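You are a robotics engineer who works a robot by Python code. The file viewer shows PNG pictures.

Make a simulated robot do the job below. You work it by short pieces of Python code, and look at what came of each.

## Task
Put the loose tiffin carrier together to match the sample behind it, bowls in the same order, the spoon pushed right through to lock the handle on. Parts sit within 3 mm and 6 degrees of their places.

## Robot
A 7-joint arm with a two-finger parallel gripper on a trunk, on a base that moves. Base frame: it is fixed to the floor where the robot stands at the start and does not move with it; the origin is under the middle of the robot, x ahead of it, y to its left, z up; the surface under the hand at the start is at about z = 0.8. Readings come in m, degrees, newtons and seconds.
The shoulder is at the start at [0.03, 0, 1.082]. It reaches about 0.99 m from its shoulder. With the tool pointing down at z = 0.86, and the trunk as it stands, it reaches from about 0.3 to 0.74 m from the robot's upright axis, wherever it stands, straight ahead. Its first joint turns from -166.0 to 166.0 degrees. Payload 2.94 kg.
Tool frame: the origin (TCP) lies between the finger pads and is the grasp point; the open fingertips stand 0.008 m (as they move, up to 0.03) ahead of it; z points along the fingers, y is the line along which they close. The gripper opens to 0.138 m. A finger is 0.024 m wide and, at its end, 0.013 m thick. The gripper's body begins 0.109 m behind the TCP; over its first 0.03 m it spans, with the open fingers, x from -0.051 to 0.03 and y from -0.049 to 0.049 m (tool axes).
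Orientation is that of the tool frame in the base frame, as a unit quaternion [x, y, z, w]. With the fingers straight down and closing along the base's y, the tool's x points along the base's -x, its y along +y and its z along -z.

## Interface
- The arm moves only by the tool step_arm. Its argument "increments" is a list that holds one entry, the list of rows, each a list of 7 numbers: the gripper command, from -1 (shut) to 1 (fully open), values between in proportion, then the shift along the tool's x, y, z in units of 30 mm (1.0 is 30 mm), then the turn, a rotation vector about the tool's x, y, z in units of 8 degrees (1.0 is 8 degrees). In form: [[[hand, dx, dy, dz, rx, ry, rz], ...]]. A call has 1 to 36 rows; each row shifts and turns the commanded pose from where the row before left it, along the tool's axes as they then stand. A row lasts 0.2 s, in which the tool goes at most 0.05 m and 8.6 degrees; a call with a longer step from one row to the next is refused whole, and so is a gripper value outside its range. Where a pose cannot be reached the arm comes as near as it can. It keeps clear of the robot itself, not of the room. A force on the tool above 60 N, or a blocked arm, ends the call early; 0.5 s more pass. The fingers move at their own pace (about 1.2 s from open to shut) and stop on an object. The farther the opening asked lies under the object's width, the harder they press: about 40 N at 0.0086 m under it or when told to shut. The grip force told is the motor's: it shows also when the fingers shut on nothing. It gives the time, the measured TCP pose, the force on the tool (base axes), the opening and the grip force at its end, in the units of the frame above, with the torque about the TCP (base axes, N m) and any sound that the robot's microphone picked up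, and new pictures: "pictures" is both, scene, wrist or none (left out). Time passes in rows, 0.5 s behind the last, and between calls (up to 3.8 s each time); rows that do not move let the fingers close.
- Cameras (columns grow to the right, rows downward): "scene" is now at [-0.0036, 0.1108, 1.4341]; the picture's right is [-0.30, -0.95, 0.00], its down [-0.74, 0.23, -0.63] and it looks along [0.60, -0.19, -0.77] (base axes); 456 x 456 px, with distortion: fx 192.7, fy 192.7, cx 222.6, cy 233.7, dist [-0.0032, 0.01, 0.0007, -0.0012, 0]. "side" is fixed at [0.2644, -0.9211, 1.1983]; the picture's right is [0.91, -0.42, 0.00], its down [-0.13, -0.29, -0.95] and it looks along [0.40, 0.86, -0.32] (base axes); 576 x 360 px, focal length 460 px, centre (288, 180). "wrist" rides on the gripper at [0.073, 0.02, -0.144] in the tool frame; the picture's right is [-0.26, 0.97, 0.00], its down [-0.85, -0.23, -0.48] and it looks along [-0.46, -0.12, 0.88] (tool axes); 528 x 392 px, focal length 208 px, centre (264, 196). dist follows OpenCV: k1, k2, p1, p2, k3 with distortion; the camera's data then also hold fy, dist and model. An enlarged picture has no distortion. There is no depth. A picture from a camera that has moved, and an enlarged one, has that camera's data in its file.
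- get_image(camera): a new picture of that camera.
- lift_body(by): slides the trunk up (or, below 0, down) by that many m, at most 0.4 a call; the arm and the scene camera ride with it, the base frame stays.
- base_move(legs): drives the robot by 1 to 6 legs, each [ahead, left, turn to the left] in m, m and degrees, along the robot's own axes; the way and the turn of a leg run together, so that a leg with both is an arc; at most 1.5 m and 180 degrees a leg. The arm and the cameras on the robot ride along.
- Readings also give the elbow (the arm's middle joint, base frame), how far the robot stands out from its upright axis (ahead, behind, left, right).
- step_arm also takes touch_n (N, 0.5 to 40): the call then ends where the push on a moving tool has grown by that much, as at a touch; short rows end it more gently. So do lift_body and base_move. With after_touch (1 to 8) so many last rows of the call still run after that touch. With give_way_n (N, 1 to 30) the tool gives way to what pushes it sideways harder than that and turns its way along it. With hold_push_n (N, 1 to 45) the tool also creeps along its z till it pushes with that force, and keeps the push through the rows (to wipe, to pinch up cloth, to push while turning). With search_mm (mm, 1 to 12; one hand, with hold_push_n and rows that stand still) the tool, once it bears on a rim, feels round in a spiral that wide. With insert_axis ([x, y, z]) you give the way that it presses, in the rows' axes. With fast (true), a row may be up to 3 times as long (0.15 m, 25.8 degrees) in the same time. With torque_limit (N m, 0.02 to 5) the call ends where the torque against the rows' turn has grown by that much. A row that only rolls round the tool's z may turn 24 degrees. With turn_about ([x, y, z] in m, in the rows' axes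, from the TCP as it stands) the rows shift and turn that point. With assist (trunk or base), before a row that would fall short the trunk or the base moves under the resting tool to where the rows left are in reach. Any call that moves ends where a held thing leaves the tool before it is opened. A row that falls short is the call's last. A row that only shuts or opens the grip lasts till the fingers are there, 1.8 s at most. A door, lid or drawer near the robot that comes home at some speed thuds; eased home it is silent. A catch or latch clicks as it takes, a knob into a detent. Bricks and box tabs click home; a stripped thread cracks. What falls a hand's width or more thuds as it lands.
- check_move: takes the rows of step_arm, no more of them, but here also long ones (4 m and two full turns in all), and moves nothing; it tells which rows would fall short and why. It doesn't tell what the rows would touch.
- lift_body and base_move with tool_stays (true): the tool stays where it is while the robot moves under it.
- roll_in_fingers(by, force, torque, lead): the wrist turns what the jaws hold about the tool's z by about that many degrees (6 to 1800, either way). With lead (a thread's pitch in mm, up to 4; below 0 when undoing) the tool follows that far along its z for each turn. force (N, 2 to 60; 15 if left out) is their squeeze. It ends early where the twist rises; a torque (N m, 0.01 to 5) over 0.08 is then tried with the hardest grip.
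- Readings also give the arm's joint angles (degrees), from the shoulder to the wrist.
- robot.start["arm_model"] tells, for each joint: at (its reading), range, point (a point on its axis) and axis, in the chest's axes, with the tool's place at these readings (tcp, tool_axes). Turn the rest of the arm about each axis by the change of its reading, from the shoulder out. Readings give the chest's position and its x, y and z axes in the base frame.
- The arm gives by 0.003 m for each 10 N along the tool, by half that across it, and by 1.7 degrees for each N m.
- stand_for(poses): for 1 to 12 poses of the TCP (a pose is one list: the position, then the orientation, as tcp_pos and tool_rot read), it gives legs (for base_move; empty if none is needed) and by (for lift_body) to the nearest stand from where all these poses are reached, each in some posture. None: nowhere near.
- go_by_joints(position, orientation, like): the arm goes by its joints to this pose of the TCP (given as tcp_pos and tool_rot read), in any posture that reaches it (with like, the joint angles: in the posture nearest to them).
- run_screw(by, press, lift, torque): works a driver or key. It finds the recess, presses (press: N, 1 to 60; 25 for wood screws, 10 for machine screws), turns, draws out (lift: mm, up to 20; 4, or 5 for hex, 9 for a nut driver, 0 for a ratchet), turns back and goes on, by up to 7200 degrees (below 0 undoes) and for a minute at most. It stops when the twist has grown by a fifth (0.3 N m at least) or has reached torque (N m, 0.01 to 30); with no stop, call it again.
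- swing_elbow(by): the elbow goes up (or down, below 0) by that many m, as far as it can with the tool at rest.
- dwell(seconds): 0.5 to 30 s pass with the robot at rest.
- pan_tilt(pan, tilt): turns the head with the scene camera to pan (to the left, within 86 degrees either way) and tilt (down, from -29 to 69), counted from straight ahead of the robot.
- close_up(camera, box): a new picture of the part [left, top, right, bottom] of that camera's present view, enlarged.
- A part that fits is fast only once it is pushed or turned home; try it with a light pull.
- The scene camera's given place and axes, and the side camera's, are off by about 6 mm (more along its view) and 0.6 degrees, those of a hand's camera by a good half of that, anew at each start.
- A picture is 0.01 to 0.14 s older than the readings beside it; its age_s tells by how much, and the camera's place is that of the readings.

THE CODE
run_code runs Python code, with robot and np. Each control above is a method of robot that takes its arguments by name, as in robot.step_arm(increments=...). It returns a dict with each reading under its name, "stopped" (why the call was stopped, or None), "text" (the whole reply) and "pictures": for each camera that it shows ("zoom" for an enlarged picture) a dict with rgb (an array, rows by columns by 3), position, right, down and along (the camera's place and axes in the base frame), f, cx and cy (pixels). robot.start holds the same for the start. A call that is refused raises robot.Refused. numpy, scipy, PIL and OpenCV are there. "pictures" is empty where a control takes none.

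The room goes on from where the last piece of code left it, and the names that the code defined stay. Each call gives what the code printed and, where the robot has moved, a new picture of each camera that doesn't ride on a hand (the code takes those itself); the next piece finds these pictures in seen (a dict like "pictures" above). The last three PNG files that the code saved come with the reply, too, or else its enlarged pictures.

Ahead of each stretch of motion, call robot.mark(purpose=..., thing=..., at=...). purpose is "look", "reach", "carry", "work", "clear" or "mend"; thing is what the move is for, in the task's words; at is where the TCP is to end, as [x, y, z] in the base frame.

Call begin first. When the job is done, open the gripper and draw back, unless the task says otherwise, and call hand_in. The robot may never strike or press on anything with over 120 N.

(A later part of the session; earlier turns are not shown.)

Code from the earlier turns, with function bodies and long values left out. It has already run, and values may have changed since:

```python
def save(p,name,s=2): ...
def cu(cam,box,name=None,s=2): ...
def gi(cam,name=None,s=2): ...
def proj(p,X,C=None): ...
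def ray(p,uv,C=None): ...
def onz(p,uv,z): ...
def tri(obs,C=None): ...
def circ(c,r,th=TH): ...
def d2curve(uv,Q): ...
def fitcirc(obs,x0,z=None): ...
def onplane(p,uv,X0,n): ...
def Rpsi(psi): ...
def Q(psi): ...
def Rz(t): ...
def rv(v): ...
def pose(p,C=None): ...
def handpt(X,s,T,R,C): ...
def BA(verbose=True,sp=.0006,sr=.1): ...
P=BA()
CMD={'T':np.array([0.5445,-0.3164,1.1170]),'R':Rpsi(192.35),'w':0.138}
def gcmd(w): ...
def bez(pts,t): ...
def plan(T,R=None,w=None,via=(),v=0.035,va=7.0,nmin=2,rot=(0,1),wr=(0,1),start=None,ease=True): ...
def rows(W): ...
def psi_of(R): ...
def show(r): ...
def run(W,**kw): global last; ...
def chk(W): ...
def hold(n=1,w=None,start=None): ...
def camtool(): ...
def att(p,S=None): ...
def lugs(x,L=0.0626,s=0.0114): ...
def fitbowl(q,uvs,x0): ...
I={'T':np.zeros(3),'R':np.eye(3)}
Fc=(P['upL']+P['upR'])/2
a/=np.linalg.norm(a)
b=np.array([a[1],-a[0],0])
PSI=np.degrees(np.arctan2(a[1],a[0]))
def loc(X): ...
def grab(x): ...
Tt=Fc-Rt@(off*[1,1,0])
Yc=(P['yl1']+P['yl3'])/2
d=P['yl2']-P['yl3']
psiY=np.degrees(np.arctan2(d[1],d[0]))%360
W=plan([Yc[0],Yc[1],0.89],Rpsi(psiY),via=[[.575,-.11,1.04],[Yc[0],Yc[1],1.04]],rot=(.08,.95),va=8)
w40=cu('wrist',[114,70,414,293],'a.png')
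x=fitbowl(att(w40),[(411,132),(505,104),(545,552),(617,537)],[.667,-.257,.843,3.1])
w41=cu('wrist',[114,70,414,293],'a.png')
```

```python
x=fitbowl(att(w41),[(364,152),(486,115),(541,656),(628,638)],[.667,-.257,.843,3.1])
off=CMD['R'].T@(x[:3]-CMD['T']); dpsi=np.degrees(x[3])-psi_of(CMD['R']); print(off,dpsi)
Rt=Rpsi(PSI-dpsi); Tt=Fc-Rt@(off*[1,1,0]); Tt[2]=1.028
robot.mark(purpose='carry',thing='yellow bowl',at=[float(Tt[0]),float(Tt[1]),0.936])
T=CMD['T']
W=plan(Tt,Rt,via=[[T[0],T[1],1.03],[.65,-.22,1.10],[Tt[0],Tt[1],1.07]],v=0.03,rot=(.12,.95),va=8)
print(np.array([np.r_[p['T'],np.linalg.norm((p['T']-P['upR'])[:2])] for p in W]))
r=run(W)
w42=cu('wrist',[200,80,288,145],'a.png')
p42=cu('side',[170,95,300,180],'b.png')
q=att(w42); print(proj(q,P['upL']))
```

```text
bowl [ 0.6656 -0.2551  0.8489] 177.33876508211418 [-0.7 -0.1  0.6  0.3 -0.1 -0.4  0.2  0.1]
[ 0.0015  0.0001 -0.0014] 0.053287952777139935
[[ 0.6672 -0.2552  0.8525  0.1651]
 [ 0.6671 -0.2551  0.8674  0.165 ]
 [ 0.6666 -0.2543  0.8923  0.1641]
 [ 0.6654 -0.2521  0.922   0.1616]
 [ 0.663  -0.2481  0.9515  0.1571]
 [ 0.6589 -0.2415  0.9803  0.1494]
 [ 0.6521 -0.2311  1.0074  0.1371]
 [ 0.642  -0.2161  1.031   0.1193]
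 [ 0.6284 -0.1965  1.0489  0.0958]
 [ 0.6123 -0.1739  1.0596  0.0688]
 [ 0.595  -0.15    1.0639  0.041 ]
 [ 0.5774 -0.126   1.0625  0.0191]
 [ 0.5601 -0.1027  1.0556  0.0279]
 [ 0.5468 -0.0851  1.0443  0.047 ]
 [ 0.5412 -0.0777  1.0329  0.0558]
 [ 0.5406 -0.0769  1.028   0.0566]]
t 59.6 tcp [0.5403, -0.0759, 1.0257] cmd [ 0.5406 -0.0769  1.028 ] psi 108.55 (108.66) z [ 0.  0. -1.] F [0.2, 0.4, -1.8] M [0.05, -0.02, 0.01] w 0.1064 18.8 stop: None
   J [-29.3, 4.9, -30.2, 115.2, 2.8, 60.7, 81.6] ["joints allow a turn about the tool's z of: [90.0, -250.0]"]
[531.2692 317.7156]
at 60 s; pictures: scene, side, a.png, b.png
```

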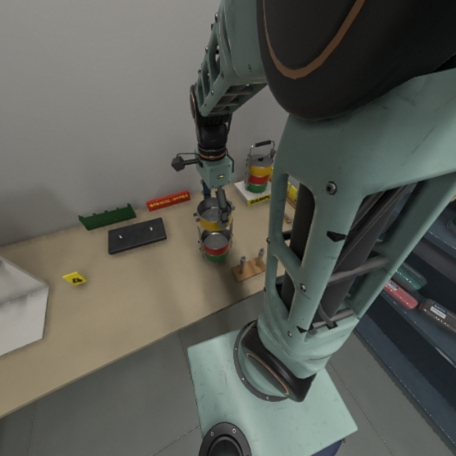

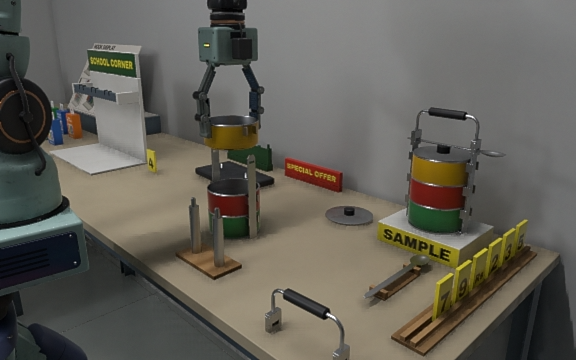

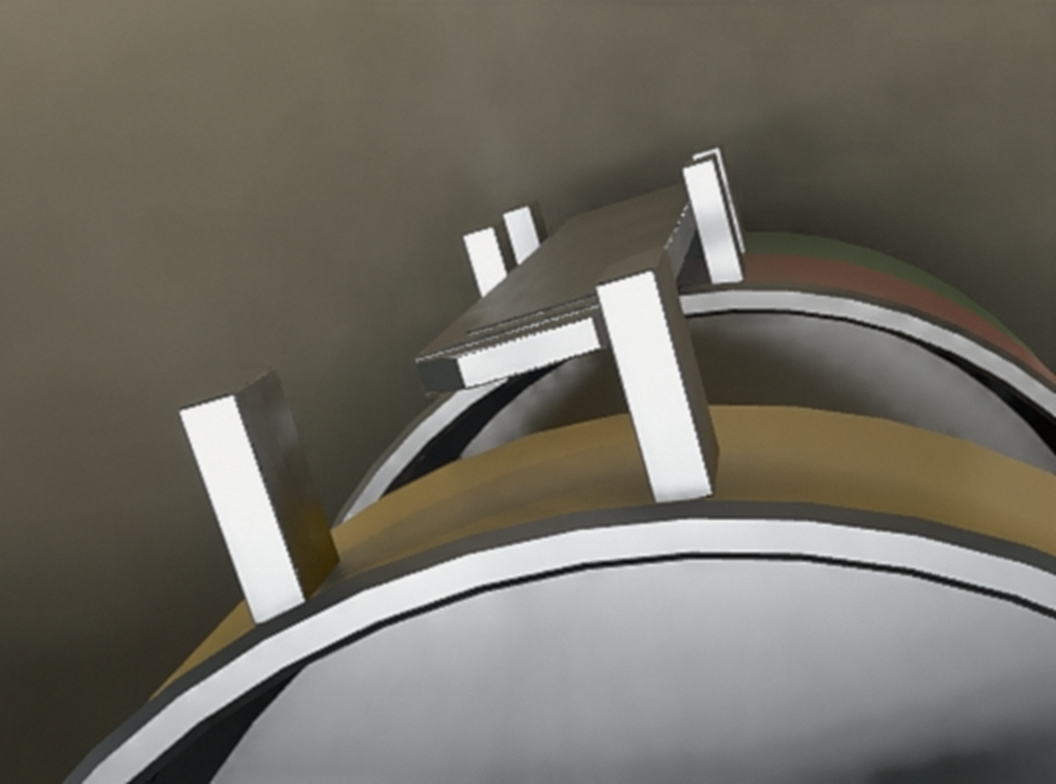

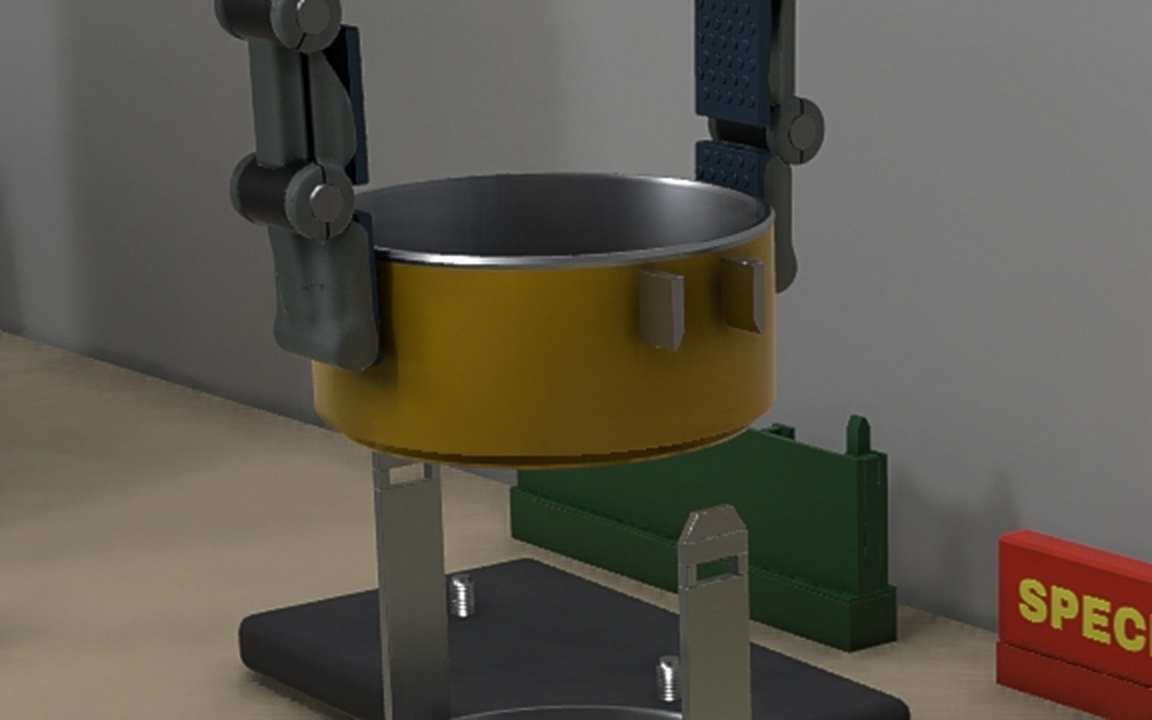

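```python
Sm={'T':np.array([CMD['T'][0],CMD['T'][1],1.0258]),'R':CMD['R']}
q=att(w42,Sm)
print('tip',loc(onz(q,(530,352),.9718)),'red lugs',[loc(onz(q,uv,.8905)) for uv in [(479,233),(698,164)]],'yellow lugs',[loc(onz(q,uv,1.0272)) for uv in [(207,403),(625,279)]])
s42=cu('scene',[170,190,270,290],'a.png')
print(proj(s42,P['upL']),proj(s42,lugs([Fc[0],Fc[1],1.0265,np.radians(PSI)])),proj(s42,lugs([Fc[0],Fc[1],.8905,np.radians(PSI)])))
print([loc(onplane(p42,uv,Fc-a*.0626,a)) for uv in [(677,275),(758,262)]],loc(onplane(p42,(713,508),P['upR'],a)))
```

```text
tip [ 56.2  -0.5 971.8] red lugs [array([ 61.8, -11.1, 890.5]), array([ 62. ,  11.8, 890.5])] yellow lugs [array([  62.5,  -11.4, 1027.2]), array([  62.5,   11.3, 1027.2])]
[255.6171 339.2473] [[237.6241 254.5853]
 [214.0569 208.2327]
 [591.1786 142.703 ]
 [561.1866 101.3114]] [[276.1454 505.7313]
 [255.5146 461.7433]
 [574.1548 399.0047]
 [548.9517 359.0326]]
[array([ -62.6,  -11.4, 1026.6]), array([ -62.6,   11.5, 1026.3])] [-58.2   0.8 971.5]
at 60 s; pictures: a.png
```

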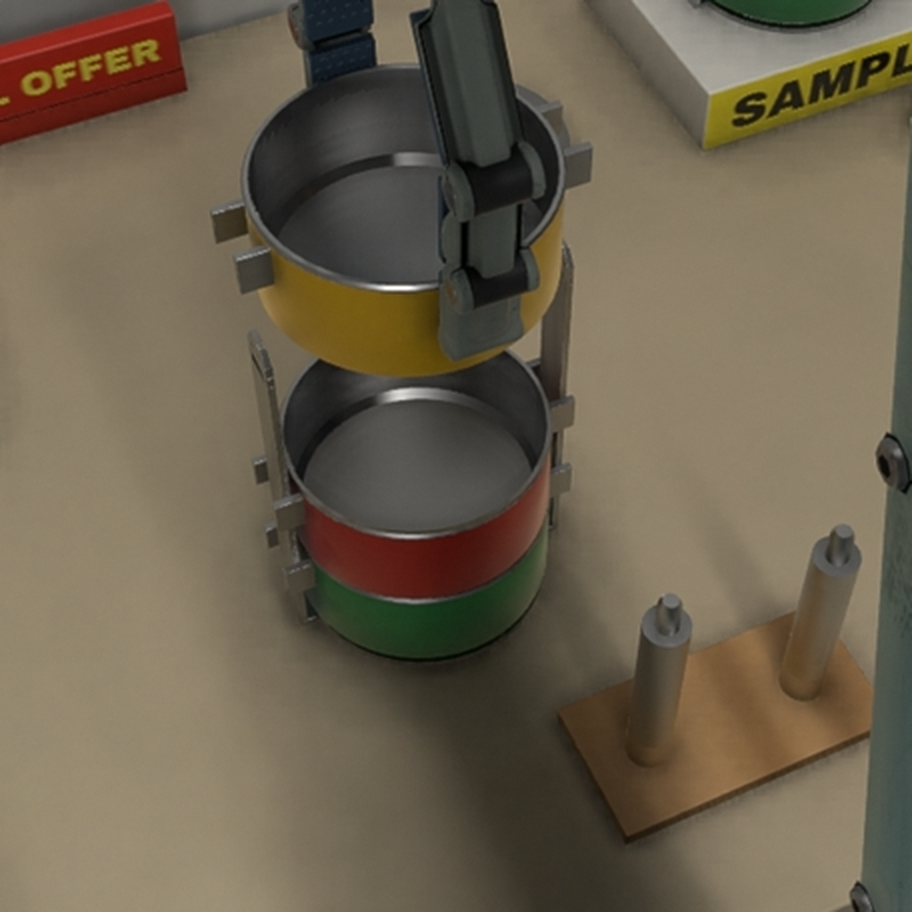

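```python
Te=Tt-a*0.0011+b*0.0003; Te[2]=0.933
W=plan(Te,via=[[Te[0],Te[1],1.02],[Te[0],Te[1],1.0]],v=0.012)
r=run(W,touch_n=4)
p43=cu('side',[170,140,320,245],'a.png')
w43=cu('wrist',[114,70,414,293],'b.png')
```

```text
t 64.4 tcp [0.5406, -0.0772, 0.9344] cmd [ 0.5406 -0.0772  0.9344] psi 108.55 (108.66) z [ 0.0012  0.0016 -1.    ] F [0.5, 0.1, 1.0] M [0.03, -0.01, 0.0] w 0.1064 18.7 stop: stopped in row 11: the force on the tool changed by as much as was asked; the commanded pose now lies on the row's line, as far along as the tool got
   J [-26.2, 13.6, -28.7, 122.5, 9.1, 45.9, 75.6] ["joints allow a turn about the tool's z of: [150.0, -260.0]", "stopped in row 11: the force on the tool changed by as much as was asked; the commanded pose now lies on the row's line, as far along as the tool got"]
at 64 s; pictures: scene, side, a.png, b.png
```

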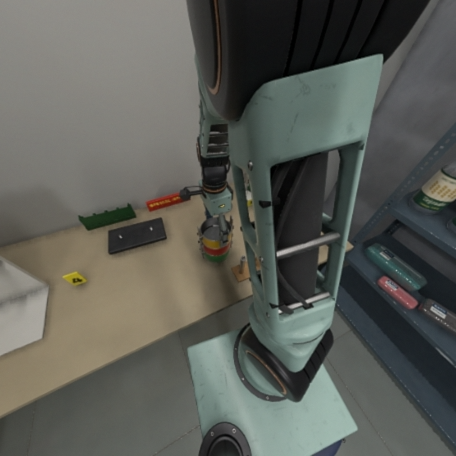

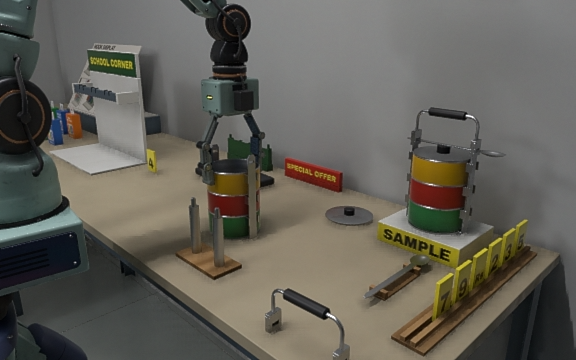

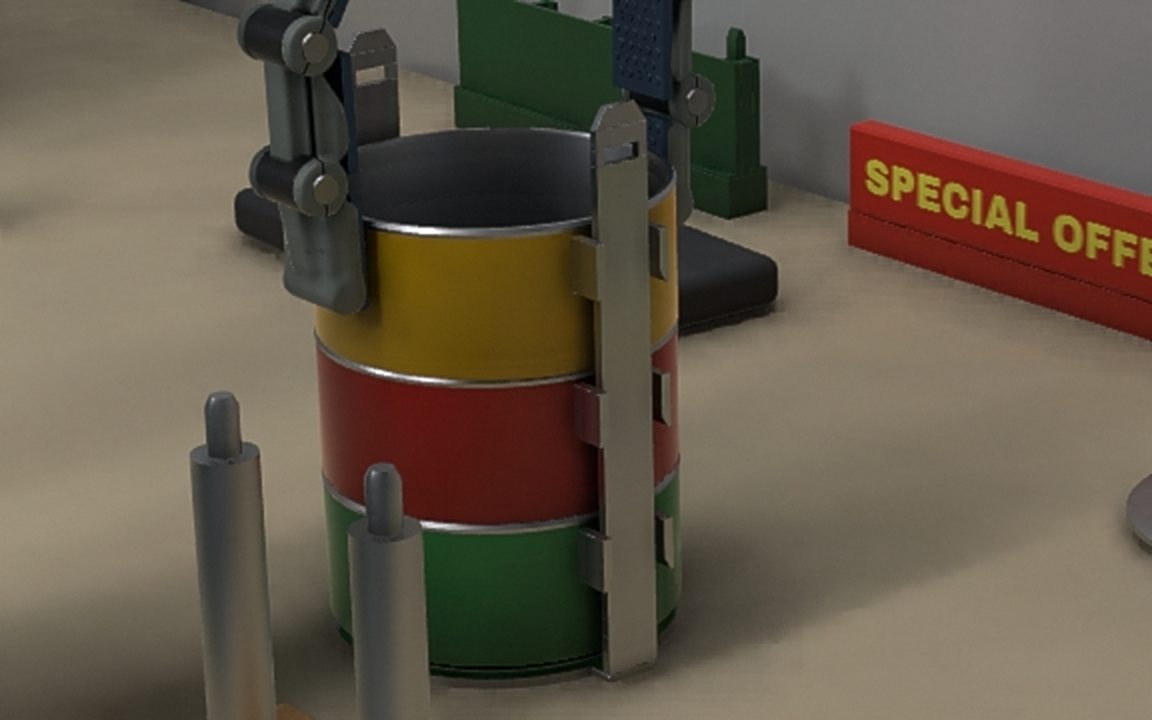

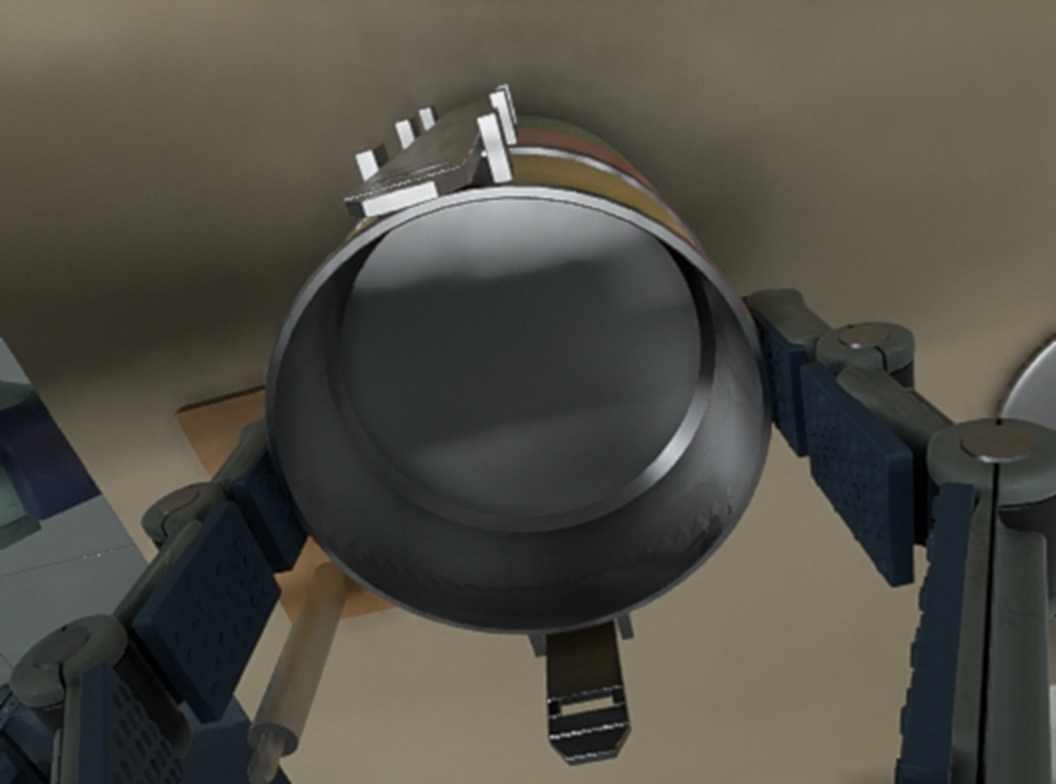

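```python
print('pitch',[loc(onplane(p43,uv,Fc-b*.0129,b))[2] for uv in [(602,538),(599,392),(596,243)]])
CMD['T']=np.array([Te[0],Te[1],0.9350])
K=P['knob']
robot.mark(purpose='clear',thing='yellow bowl',at=[float(Fc[0]),float(Fc[1]),0.995])
W=hold(2,0.134)
W+=plan([CMD['T'][0],CMD['T'][1],0.995],v=0.03,start=W[-1],nmin=4)
r=run(W)
robot.mark(purpose='reach',thing='lid',at=[float(K[0]),float(K[1]),0.84])
W=plan([K[0],K[1],0.872],Rpsi(PSI),w=0.046,via=[[.60,-.06,1.05],[K[0],K[1],1.03]],wr=(.4,1))
r=run(W)
w50=cu('wrist',[144,80,384,258],'a.png')
p50=cu('side',[300,175,396,235],'b.png')
```

```text
pitch [np.float64(847.2), np.float64(891.5), np.float64(935.2)]
t 66.5 tcp [0.5397, -0.0774, 0.9928] cmd [ 0.5412 -0.0779  0.995 ] psi 108.55 (108.66) z [ 0.0012  0.0016 -1.    ] F [1.0, -0.2, -0.7] M [0.03, -0.01, 0.01] w 0.1339 0.0 stop: None
   J [-27.9, 7.3, -29.5, 118.5, 4.4, 55.2, 79.8] ["joints allow a turn about the tool's z of: [90.0, -250.0]"]
t 69.6 tcp [0.7929, -0.1216, 0.873] cmd [ 0.7933 -0.1195  0.872 ] psi 108.64 (108.71) z [ 0.0021 -0.004  -1.    ] F [1.4, 0.6, -0.7] M [-0.03, 0.03, -0.01] w 0.0457 0.1 stop: None
   J [-4.3, 53.2, -23.7, 67.7, 20.9, 63.1, 63.5] ["joints allow a turn about the tool's z of: [120.0, -270.0]"]
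at 70 s; pictures: scene, side, a.png, b.png
```

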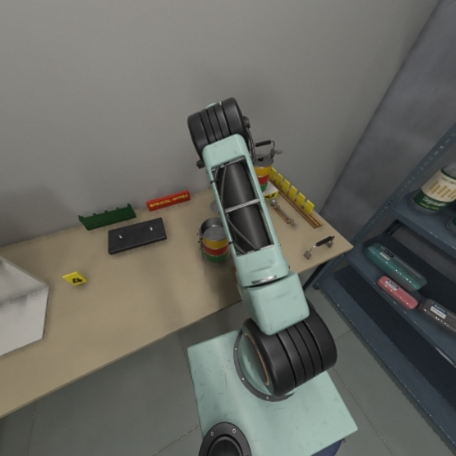

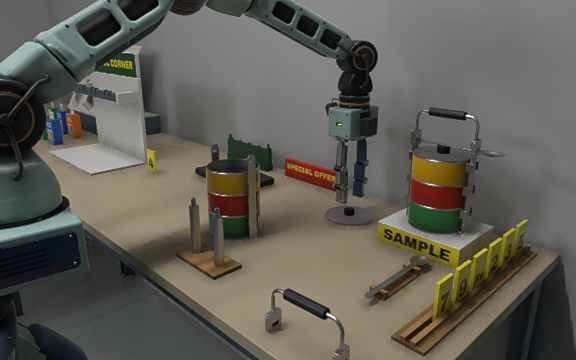

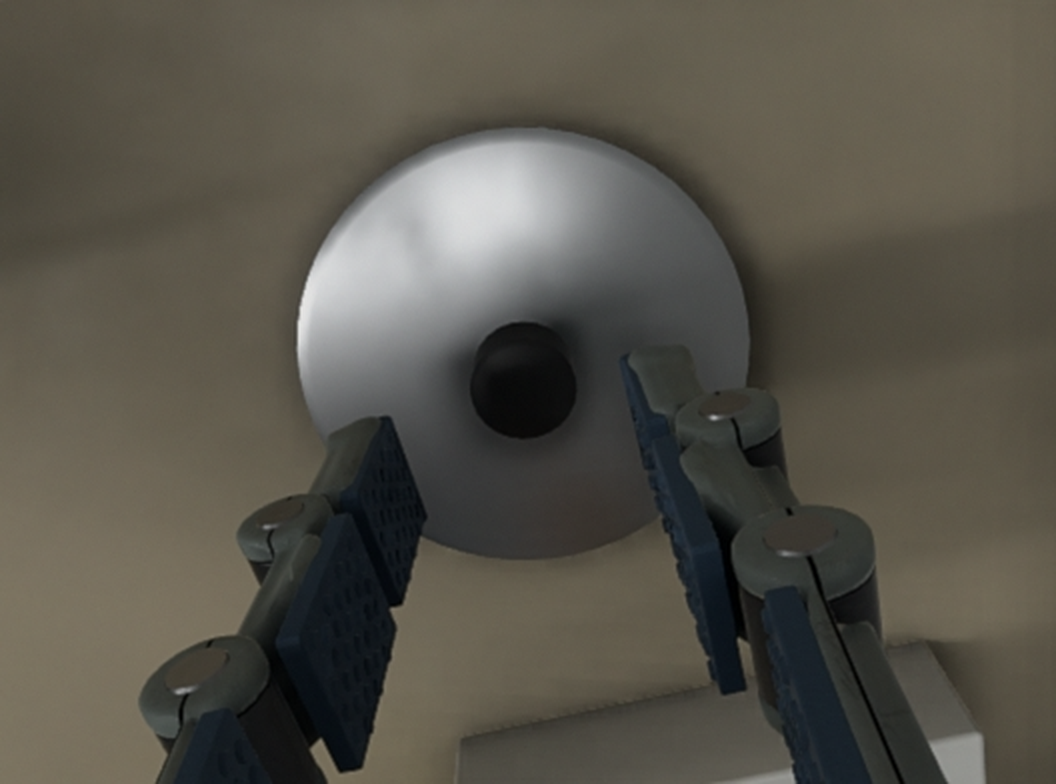

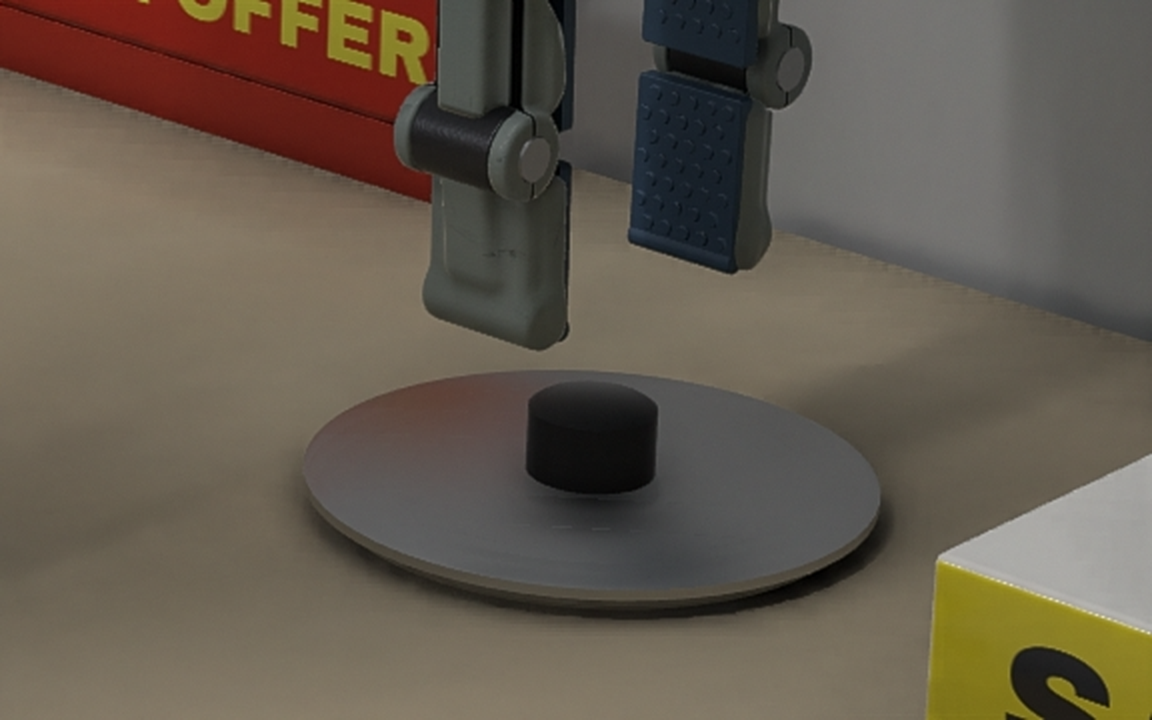

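```python
q=att(w50)
Ld=fitcirc([(q,[(296,335),(525,127),(750,340),(530,559),(365,187),(690,190),(440,545),(640,533)])],[.793,-.12,.805,.053],z=0.8055)
print('knob top',onz(q,(524,388),.819),'dia',np.linalg.norm(onz(q,(470,388),.819)-onz(q,(577,388),.819)))
print('knob side: top',onplane(p50,(593,406),K,a),'bottom',onplane(p50,(591,470),K,a))
print('tips',onplane(p50,(733,273),K-a*.012,a),onplane(p50,(628,241),K+a*.012,a),onplane(p50,(566,341),K-a*.012,a))
print('pins',onplane(p50,(791,68),K-a*.0136,a),onplane(p50,(535,159),K-a*.0136,a))
qt=att(w50,I)
for n,uv in (('pinD+',(724,405)),('pinD-',(280,514))): print(n,onplane(qt,uv,[.0136,0,0],np.array([1,0,0])))
for n,uv in (('tip+',(619,358)),('tip-',(388,417))): print(n,onplane(qt,uv,[.012,0,0],np.array([1,0,0])))
```

```text
[ 0.7942 -0.1179  0.8055  0.0535] [-1.2  2.2  1.7  1.9 -0.2 -2.6  0.3 -2.   0. ]
knob top [ 0.7941 -0.1176  0.819 ] dia 0.023952337663323525
knob side: top [ 0.7934 -0.1195  0.8192] bottom [ 0.7937 -0.1194  0.8063]
tips [ 0.8204 -0.123   0.8424] [ 0.812  -0.1005  0.8425] [ 0.7742 -0.1387  0.8418]
pins [ 0.8323 -0.1207  0.88  ] [ 0.7622 -0.1444  0.8799]
pinD+ [ 0.0136  0.0366 -0.0085]
pinD- [ 0.0136 -0.0367 -0.0087]
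tip+ [0.012  0.023  0.0279]
tip- [ 0.012  -0.0237  0.0277]
at 70 s; pictures: none, as the robot has not moved
```

```python
W=plan([0.7941,-0.1177,0.8388],v=0.012)
W+=hold(1,0.036,W[-1])+hold(1,0.027,W[-1])+hold(1,0.023,W[-1])+hold(2,0.019,W[-1])
r=run(W)
w51=cu('wrist',[144,80,384,258],'a.png')
p51=cu('side',[300,175,396,235],'b.png')
```

```text
t 72.7 tcp [0.7931, -0.1188, 0.8374] cmd [ 0.7941 -0.1177  0.8388] psi 108.64 (108.71) z [ 0.0021 -0.004  -1.    ] F [1.2, 0.2, -0.2] M [-0.01, 0.0, -0.03] w 0.024 17.1 stop: None
   J [-4.1, 56.1, -22.9, 68.2, 21.6, 59.7, 63.4] ['mean force: [-0.11, 0.2, 0.17]', "joints allow a turn about the tool's z of: [120.0, -270.0]"]
at 73 s; pictures: scene, side, a.png, b.png
```

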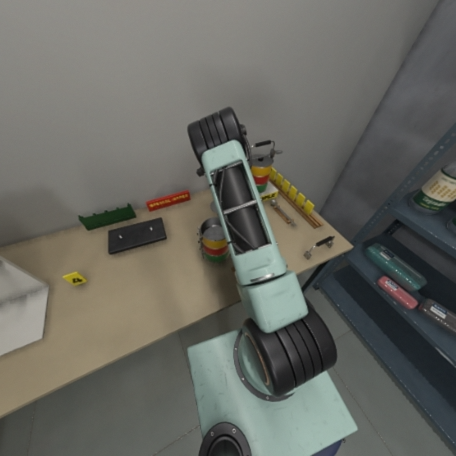

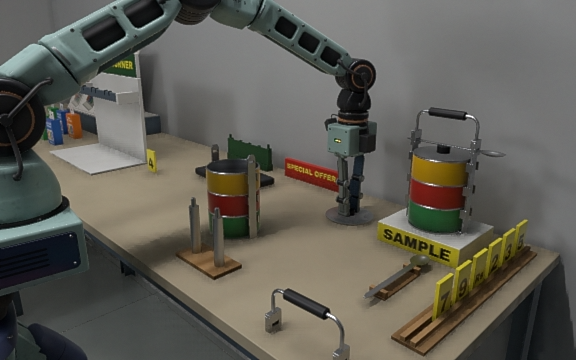

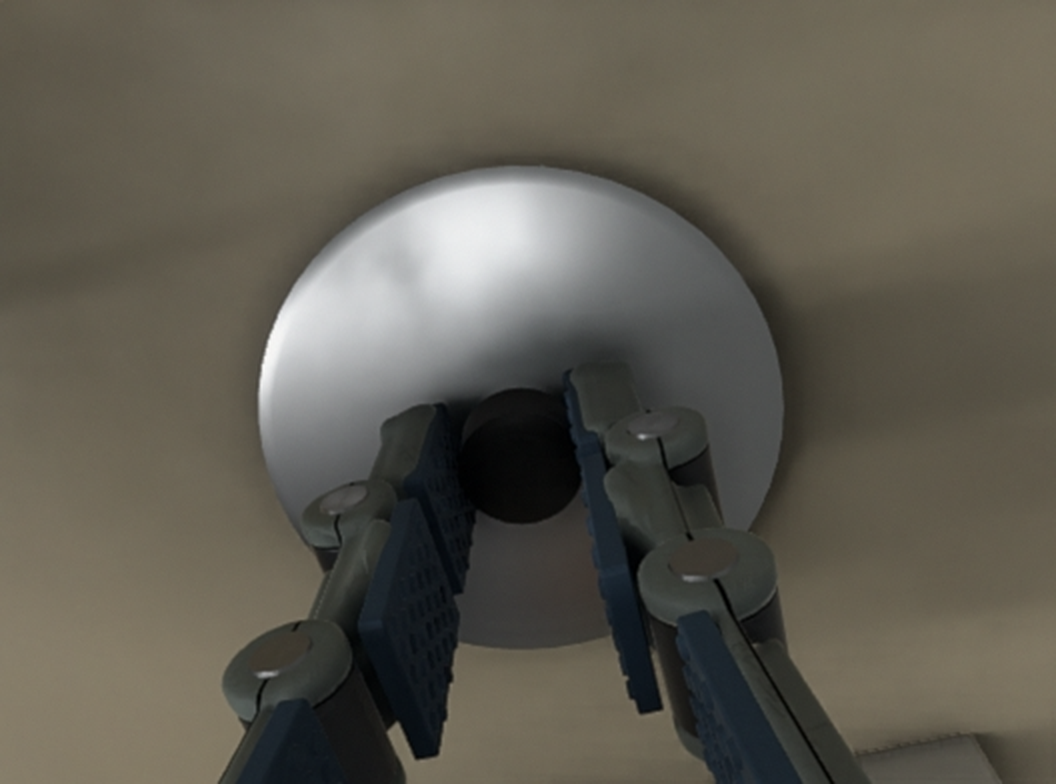

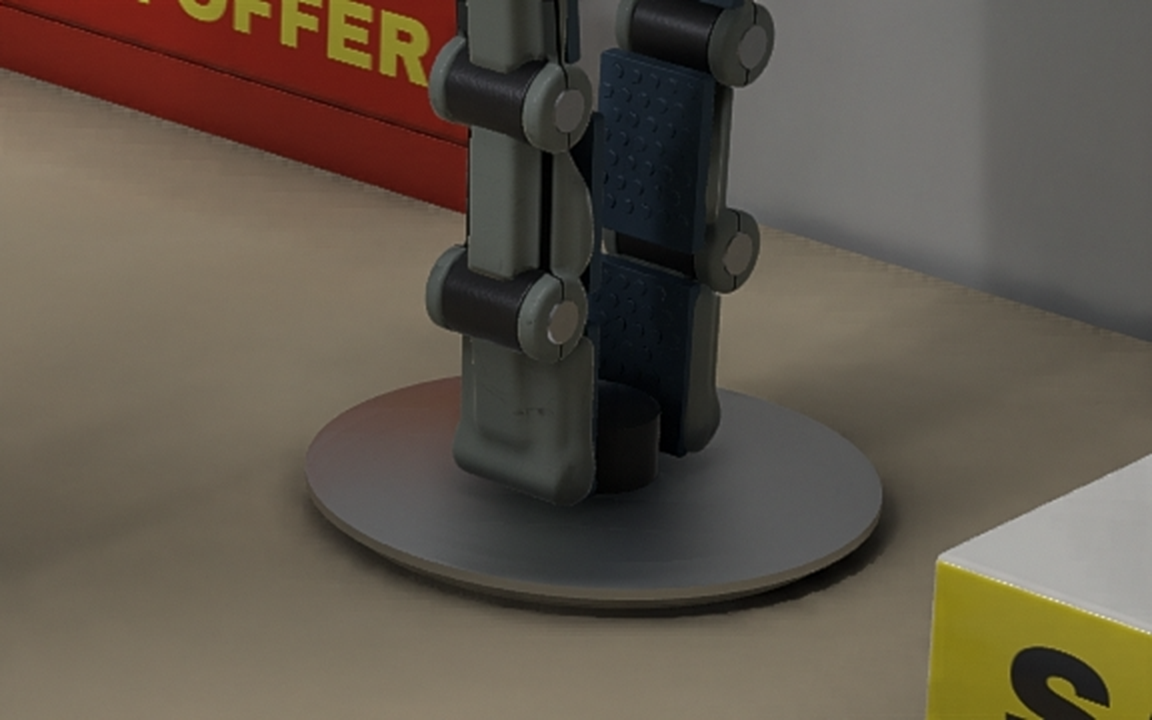

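```python
q=att(w51,I)
Ld=fitcirc([(q,[(258,402),(522,166),(784,405),(530,649),(340,232),(705,230),(300,545),(750,528)])],[0,0,.033,.053],z=0.0325)
Tt=Fc-Rpsi(PSI)@(Ld[:3]*[1,1,0])+b*.0004; Tt[2]=1.022
robot.mark(purpose='carry',thing='lid',at=[float(Tt[0]),float(Tt[1]),0.973])
T=CMD['T']
W=plan(Tt,via=[[T[0],T[1],1.0],[.72,-.09,1.07],[Tt[0],Tt[1],1.06]],v=0.03)
print(np.array([np.r_[p['T'],np.linalg.norm((p['T']-P['upR'])[:2])] for p in W]))
r=run(W)
w52=cu('wrist',[144,70,384,248],'a.png')
p52=cu('side',[170,115,300,200],'b.png')
s52=cu('scene',[170,190,270,290],'c.png')
q=att(w52); print(proj(q,P['upL']))
```

```text
[-0.0019 -0.0002  0.0325  0.0538] [-0.4 -1.6 -0.6 -2.  -1.1  2.9  3.1 -0.5  0.1]
[[ 0.7941 -0.1177  0.8435  0.2356]
 [ 0.7937 -0.1176  0.8577  0.2352]
 [ 0.7919 -0.1169  0.8814  0.2334]
 [ 0.7873 -0.1155  0.9094  0.2289]
 [ 0.7796 -0.1133  0.9366  0.2214]
 [ 0.768  -0.1102  0.9624  0.2101]
 [ 0.7523 -0.1065  0.9857  0.1949]
 [ 0.7326 -0.1022  1.0057  0.176 ]
 [ 0.7096 -0.0976  1.0217  0.1543]
 [ 0.6842 -0.093   1.0336  0.1308]
 [ 0.6573 -0.0886  1.0417  0.107 ]
 [ 0.6296 -0.0844  1.0462  0.0845]
 [ 0.6015 -0.0805  1.0471  0.0657]
 [ 0.5735 -0.0771  1.0438  0.0555]
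 [ 0.5513 -0.0746  1.0362  0.0565]
 [ 0.5412 -0.0736  1.0266  0.0597]
 [ 0.5401 -0.0735  1.022   0.0601]]
t 76.5 tcp [0.5386, -0.0727, 1.0215] cmd [ 0.5401 -0.0735  1.022 ] psi 108.64 (108.71) z [ 0.0005 -0.0028 -1.    ] F [0.0, -0.4, -1.1] M [-0.02, 0.0, -0.01] w 0.024 17.5 stop: None
   J [-28.9, 5.0, -29.1, 115.7, 2.5, 59.9, 82.4] ["joints allow a turn about the tool's z of: [90.0, -250.0]"]
[441.05   182.7462]
at 77 s; pictures: scene, side, a.png, b.png, c.png
```

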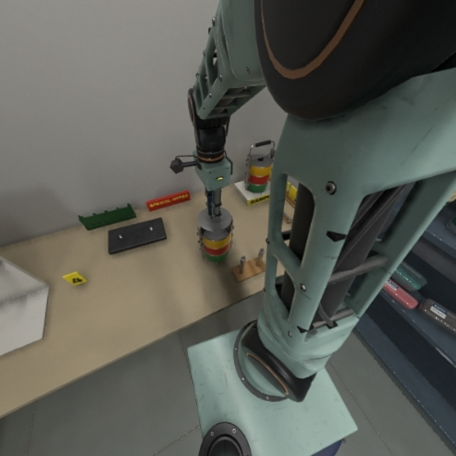

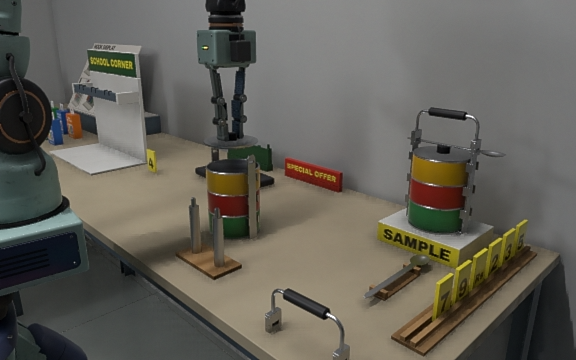

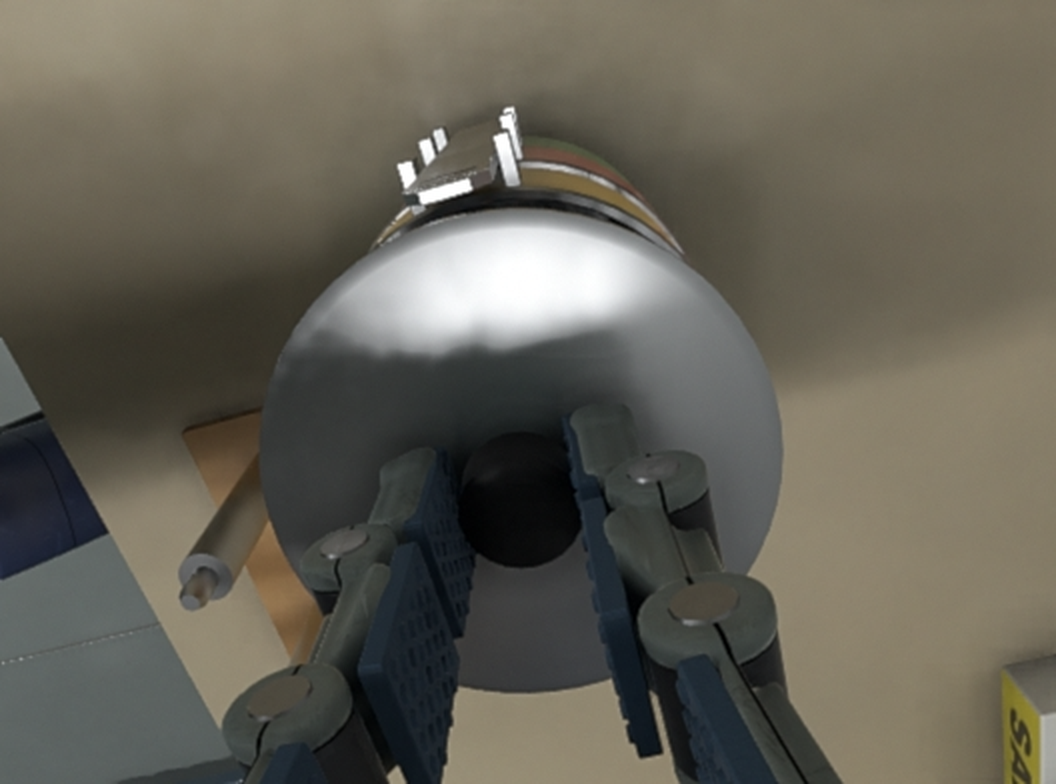

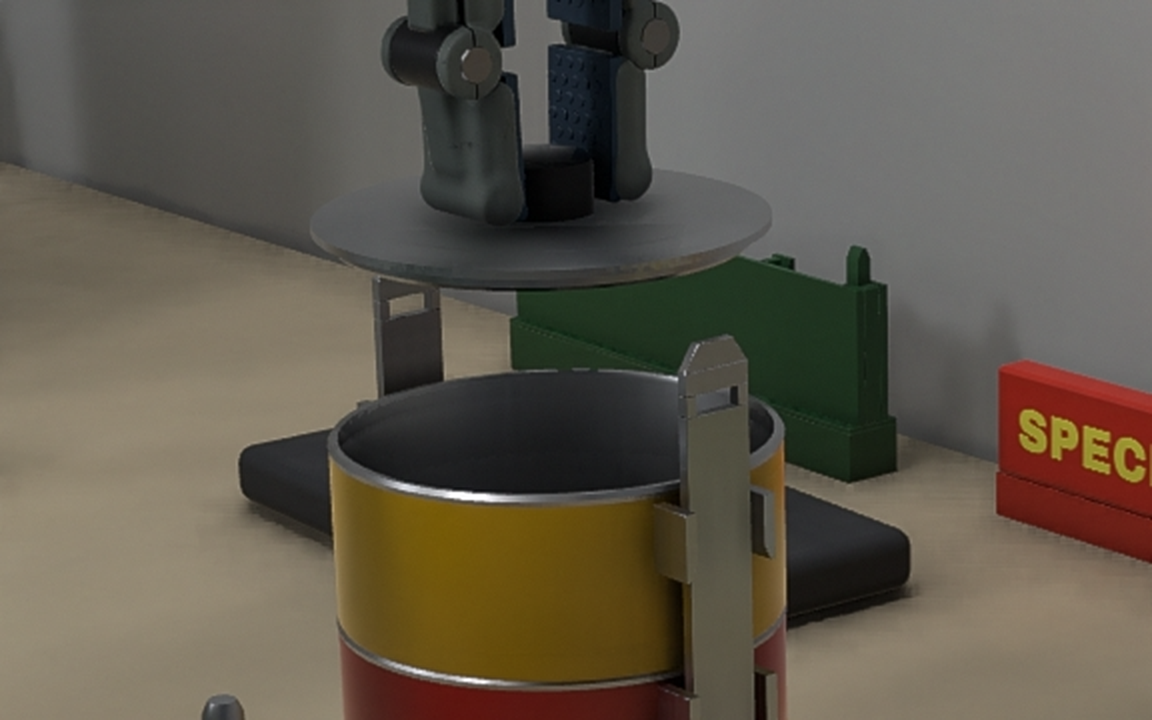

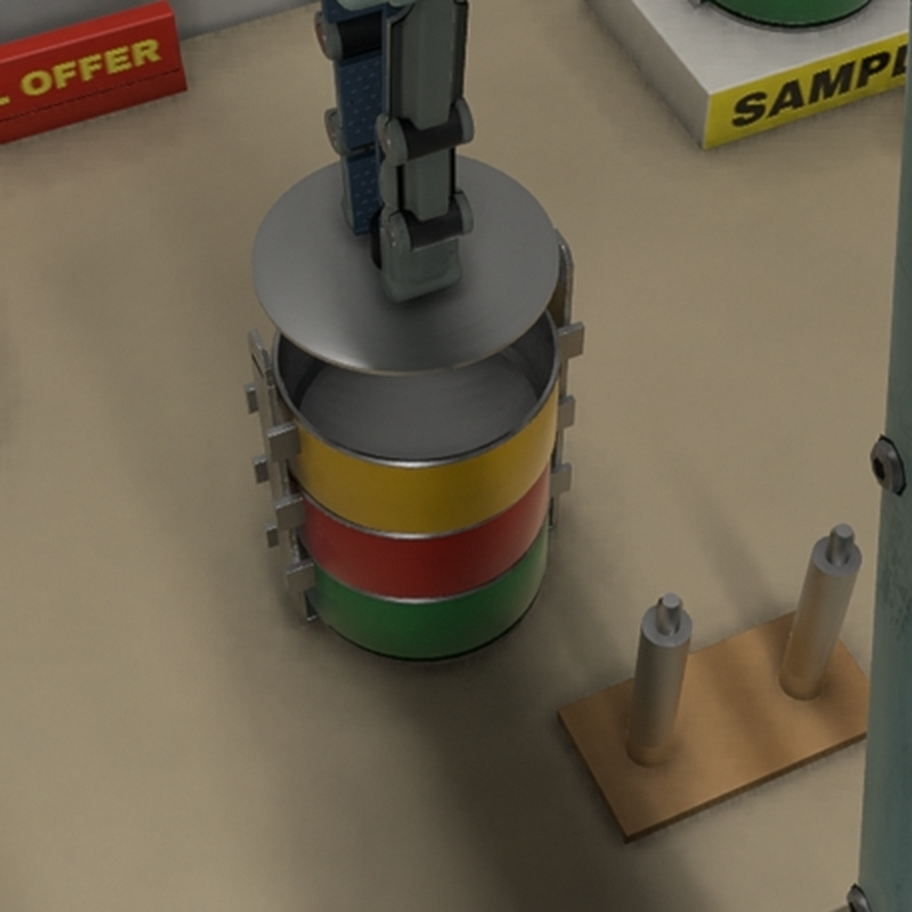

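```python
Lc=fitcirc([(p52,[(310,231),(773,215),(380,186),(700,178)]),(s52,[(252,265),(561,262),(290,188),(520,182)])],[.54,-.075,.988,.0535])
Yr=fitcirc([(p52,[(327,443),(786,428),(560,368),(450,380)]),(s52,[(272,365),(559,357),(415,467)])],[.54,-.075,.938,.0535])
print(loc(Lc[:3]),loc(Yr[:3]),loc(onz(att(w52),(445,192),.9718)))
dd=(Yr[:3]-Lc[:3])*[1,1,0]; print(dd)
assert np.linalg.norm(dd)<0.002
Te=Tt+dd*.5-a*.0005; Te[2]=0.968
W=plan(Te,via=[[Te[0],Te[1],1.018],[Te[0],Te[1],1.0]],v=0.010)
r=run(W,touch_n=3.5)
p53=cu('side',[170,115,300,200],'b.png')
s53=cu('scene',[170,190,270,290],'c.png')
```

```text
[ 0.5393 -0.0745  0.9893  0.0534] [-0.2  0.6  0.5  0.3  0.5  0.2 -1.3 -0.8]
[ 0.5405 -0.0762  0.9382  0.0536] [-0.2 -0.9 -1.3  0.3  1.8  1.8 -2. ]
[  1.2  -0.5 989.3] [ -0.8   0.  938.2] [ 56.4   0.2 971.8]
[ 0.0012 -0.0018 -0.    ]
Traceback (most recent call last):
  File "code46", line 6, in <module>
    assert np.linalg.norm(dd)<0.002
           ^^^^^^^^^^^^^^^^^^^^^^^^
AssertionError
at 77 s; pictures: none, as the robot has not moved
```

```python
Te=Tt+dd*.95; Te[2]=0.968
W=plan(Te,via=[[Te[0],Te[1],1.019],[Te[0],Te[1],1.01],[Te[0],Te[1],1.0]],v=0.010)
r=run(W,touch_n=3.5)
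p53=cu('side',[170,115,300,200],'b.png')
s53=cu('scene',[170,190,270,290],'c.png')
```

```text
t 79.5 tcp [0.5409, -0.0743, 0.9717] cmd [ 0.5409 -0.0743  0.9717] psi 108.64 (108.71) z [ 0.0033 -0.0023 -1.    ] F [0.2, 0.3, 0.5] M [0.02, -0.04, -0.02] w 0.024 17.0 stop: stopped in row 9: the force on the tool changed by as much as was asked; the commanded pose now lies on the row's line, as far along as the tool got
   J [-27.3, 9.5, -28.6, 119.8, 5.5, 51.8, 79.4] ["joints allow a turn about the tool's z of: [150.0, -260.0]", "stopped in row 9: the force on the tool changed by as much as was asked; the commanded pose now lies on the row's line, as far along as the tool got"]
at 80 s; pictures: scene, side, b.png, c.png
```

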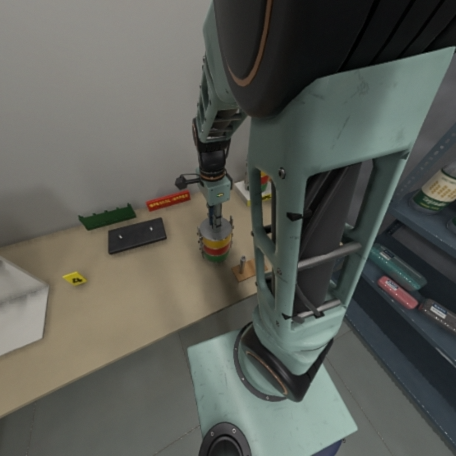

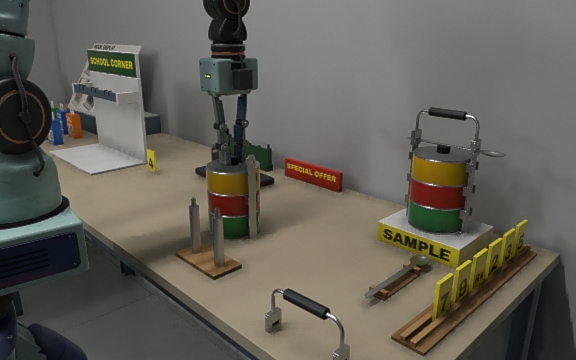

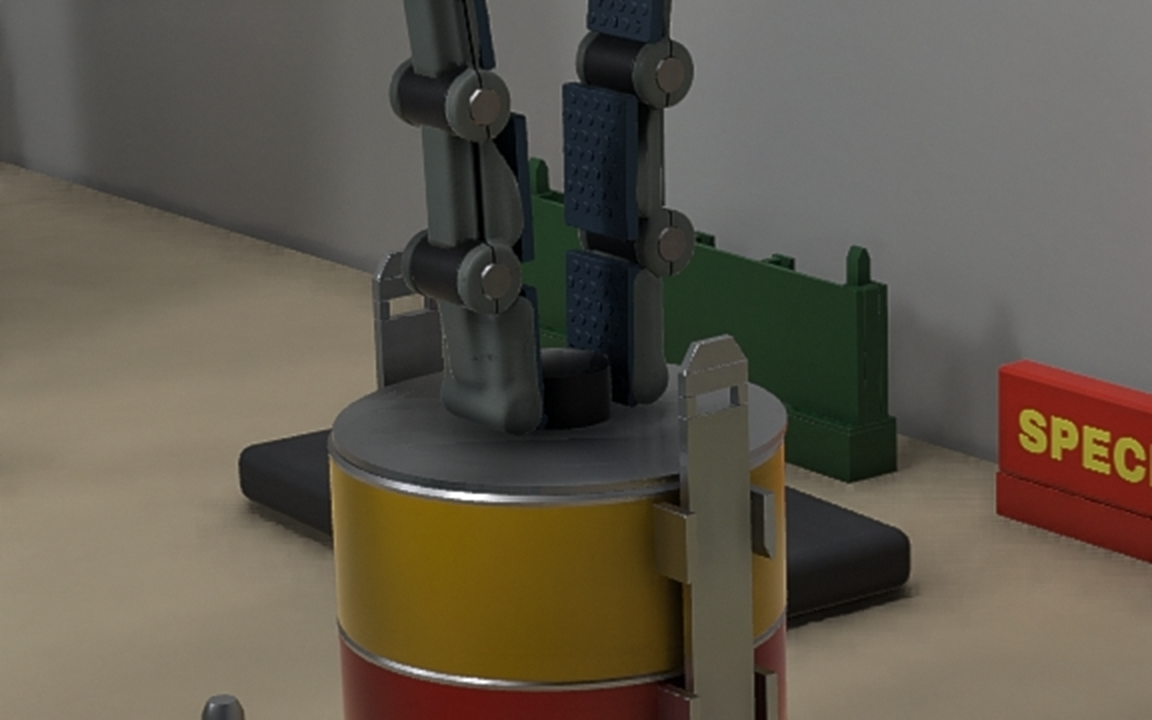

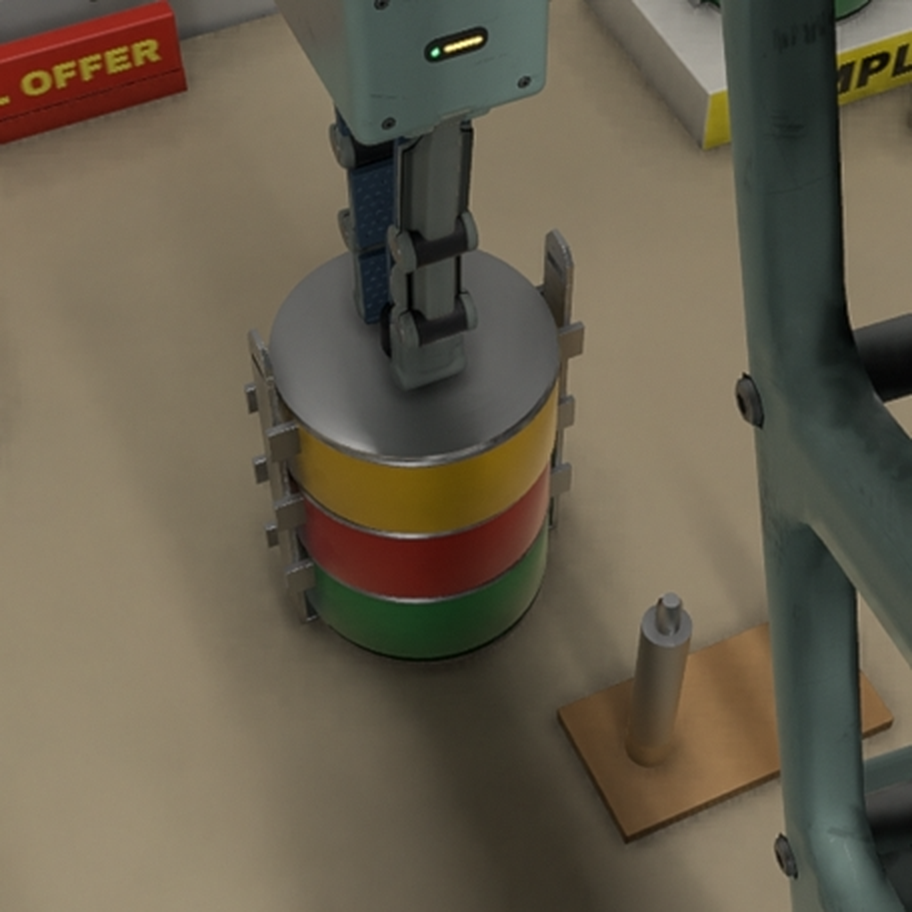

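```python
CMD['T']=np.array([Te[0],Te[1],0.9718])
Hc=(P['hs1']+P['hs5'])/2; d=P['hs1']-P['hs4']; psiH=np.degrees(np.arctan2(d[1],d[0])); print(Hc,psiH)
robot.mark(purpose='clear',thing='lid',at=[float(Fc[0]),float(Fc[1]),1.015])
W=hold(2,0.046)
W+=plan([CMD['T'][0],CMD['T'][1],1.015],v=0.03,start=W[-1],nmin=3)
r=run(W)
w59=cu('wrist',[114,70,414,293]); S59=dict(CMD)
robot.mark(purpose='reach',thing='handle',at=[float(Hc[0]),float(Hc[1]),0.883])
W=plan([Hc[0],Hc[1],0.92],Rpsi(psiH),via=[[.55,-.15,1.05],[Hc[0],Hc[1],1.06]])
r=run(W)
w60=cu('wrist',[114,70,414,293],'a.png'); S60=dict(CMD)
p60=cu('side',[225,245,409,360],'b.png')
p61=cu('side',[185,135,281,195],'c.png')
s61=cu('scene',[178,200,254,276])
```

```text
[ 0.5013 -0.4705  0.8265] 112.13915057900554
t 81.4 tcp [0.5403, -0.0743, 1.0135] cmd [ 0.5413 -0.0751  1.015 ] psi 108.64 (108.71) z [ 0.0033 -0.0023 -1.    ] F [0.4, -0.3, 1.1] M [0.01, -0.01, -0.03] w 0.0461 0.1 stop: None
   J [-28.1, 5.5, -28.6, 116.6, 2.8, 58.5, 81.9] ["joints allow a turn about the tool's z of: [90.0, -250.0]"]
t 85.1 tcp [0.5011, -0.4726, 0.9211] cmd [ 0.5013 -0.4705  0.92  ] psi 112.02 (112.14) z [-0.0033  0.0022 -1.    ] F [-0.3, -0.3, 0.5] M [0.01, 0.02, 0.01] w 0.0461 0.1 stop: None
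   J [21.7, 29.2, -42.3, 108.6, 24.6, 51.9, 4.2] ["joints allow a turn about the tool's z of: [200.0, -250.0]"]
at 85 s; pictures: scene, side, a.png, b.png, c.png
```

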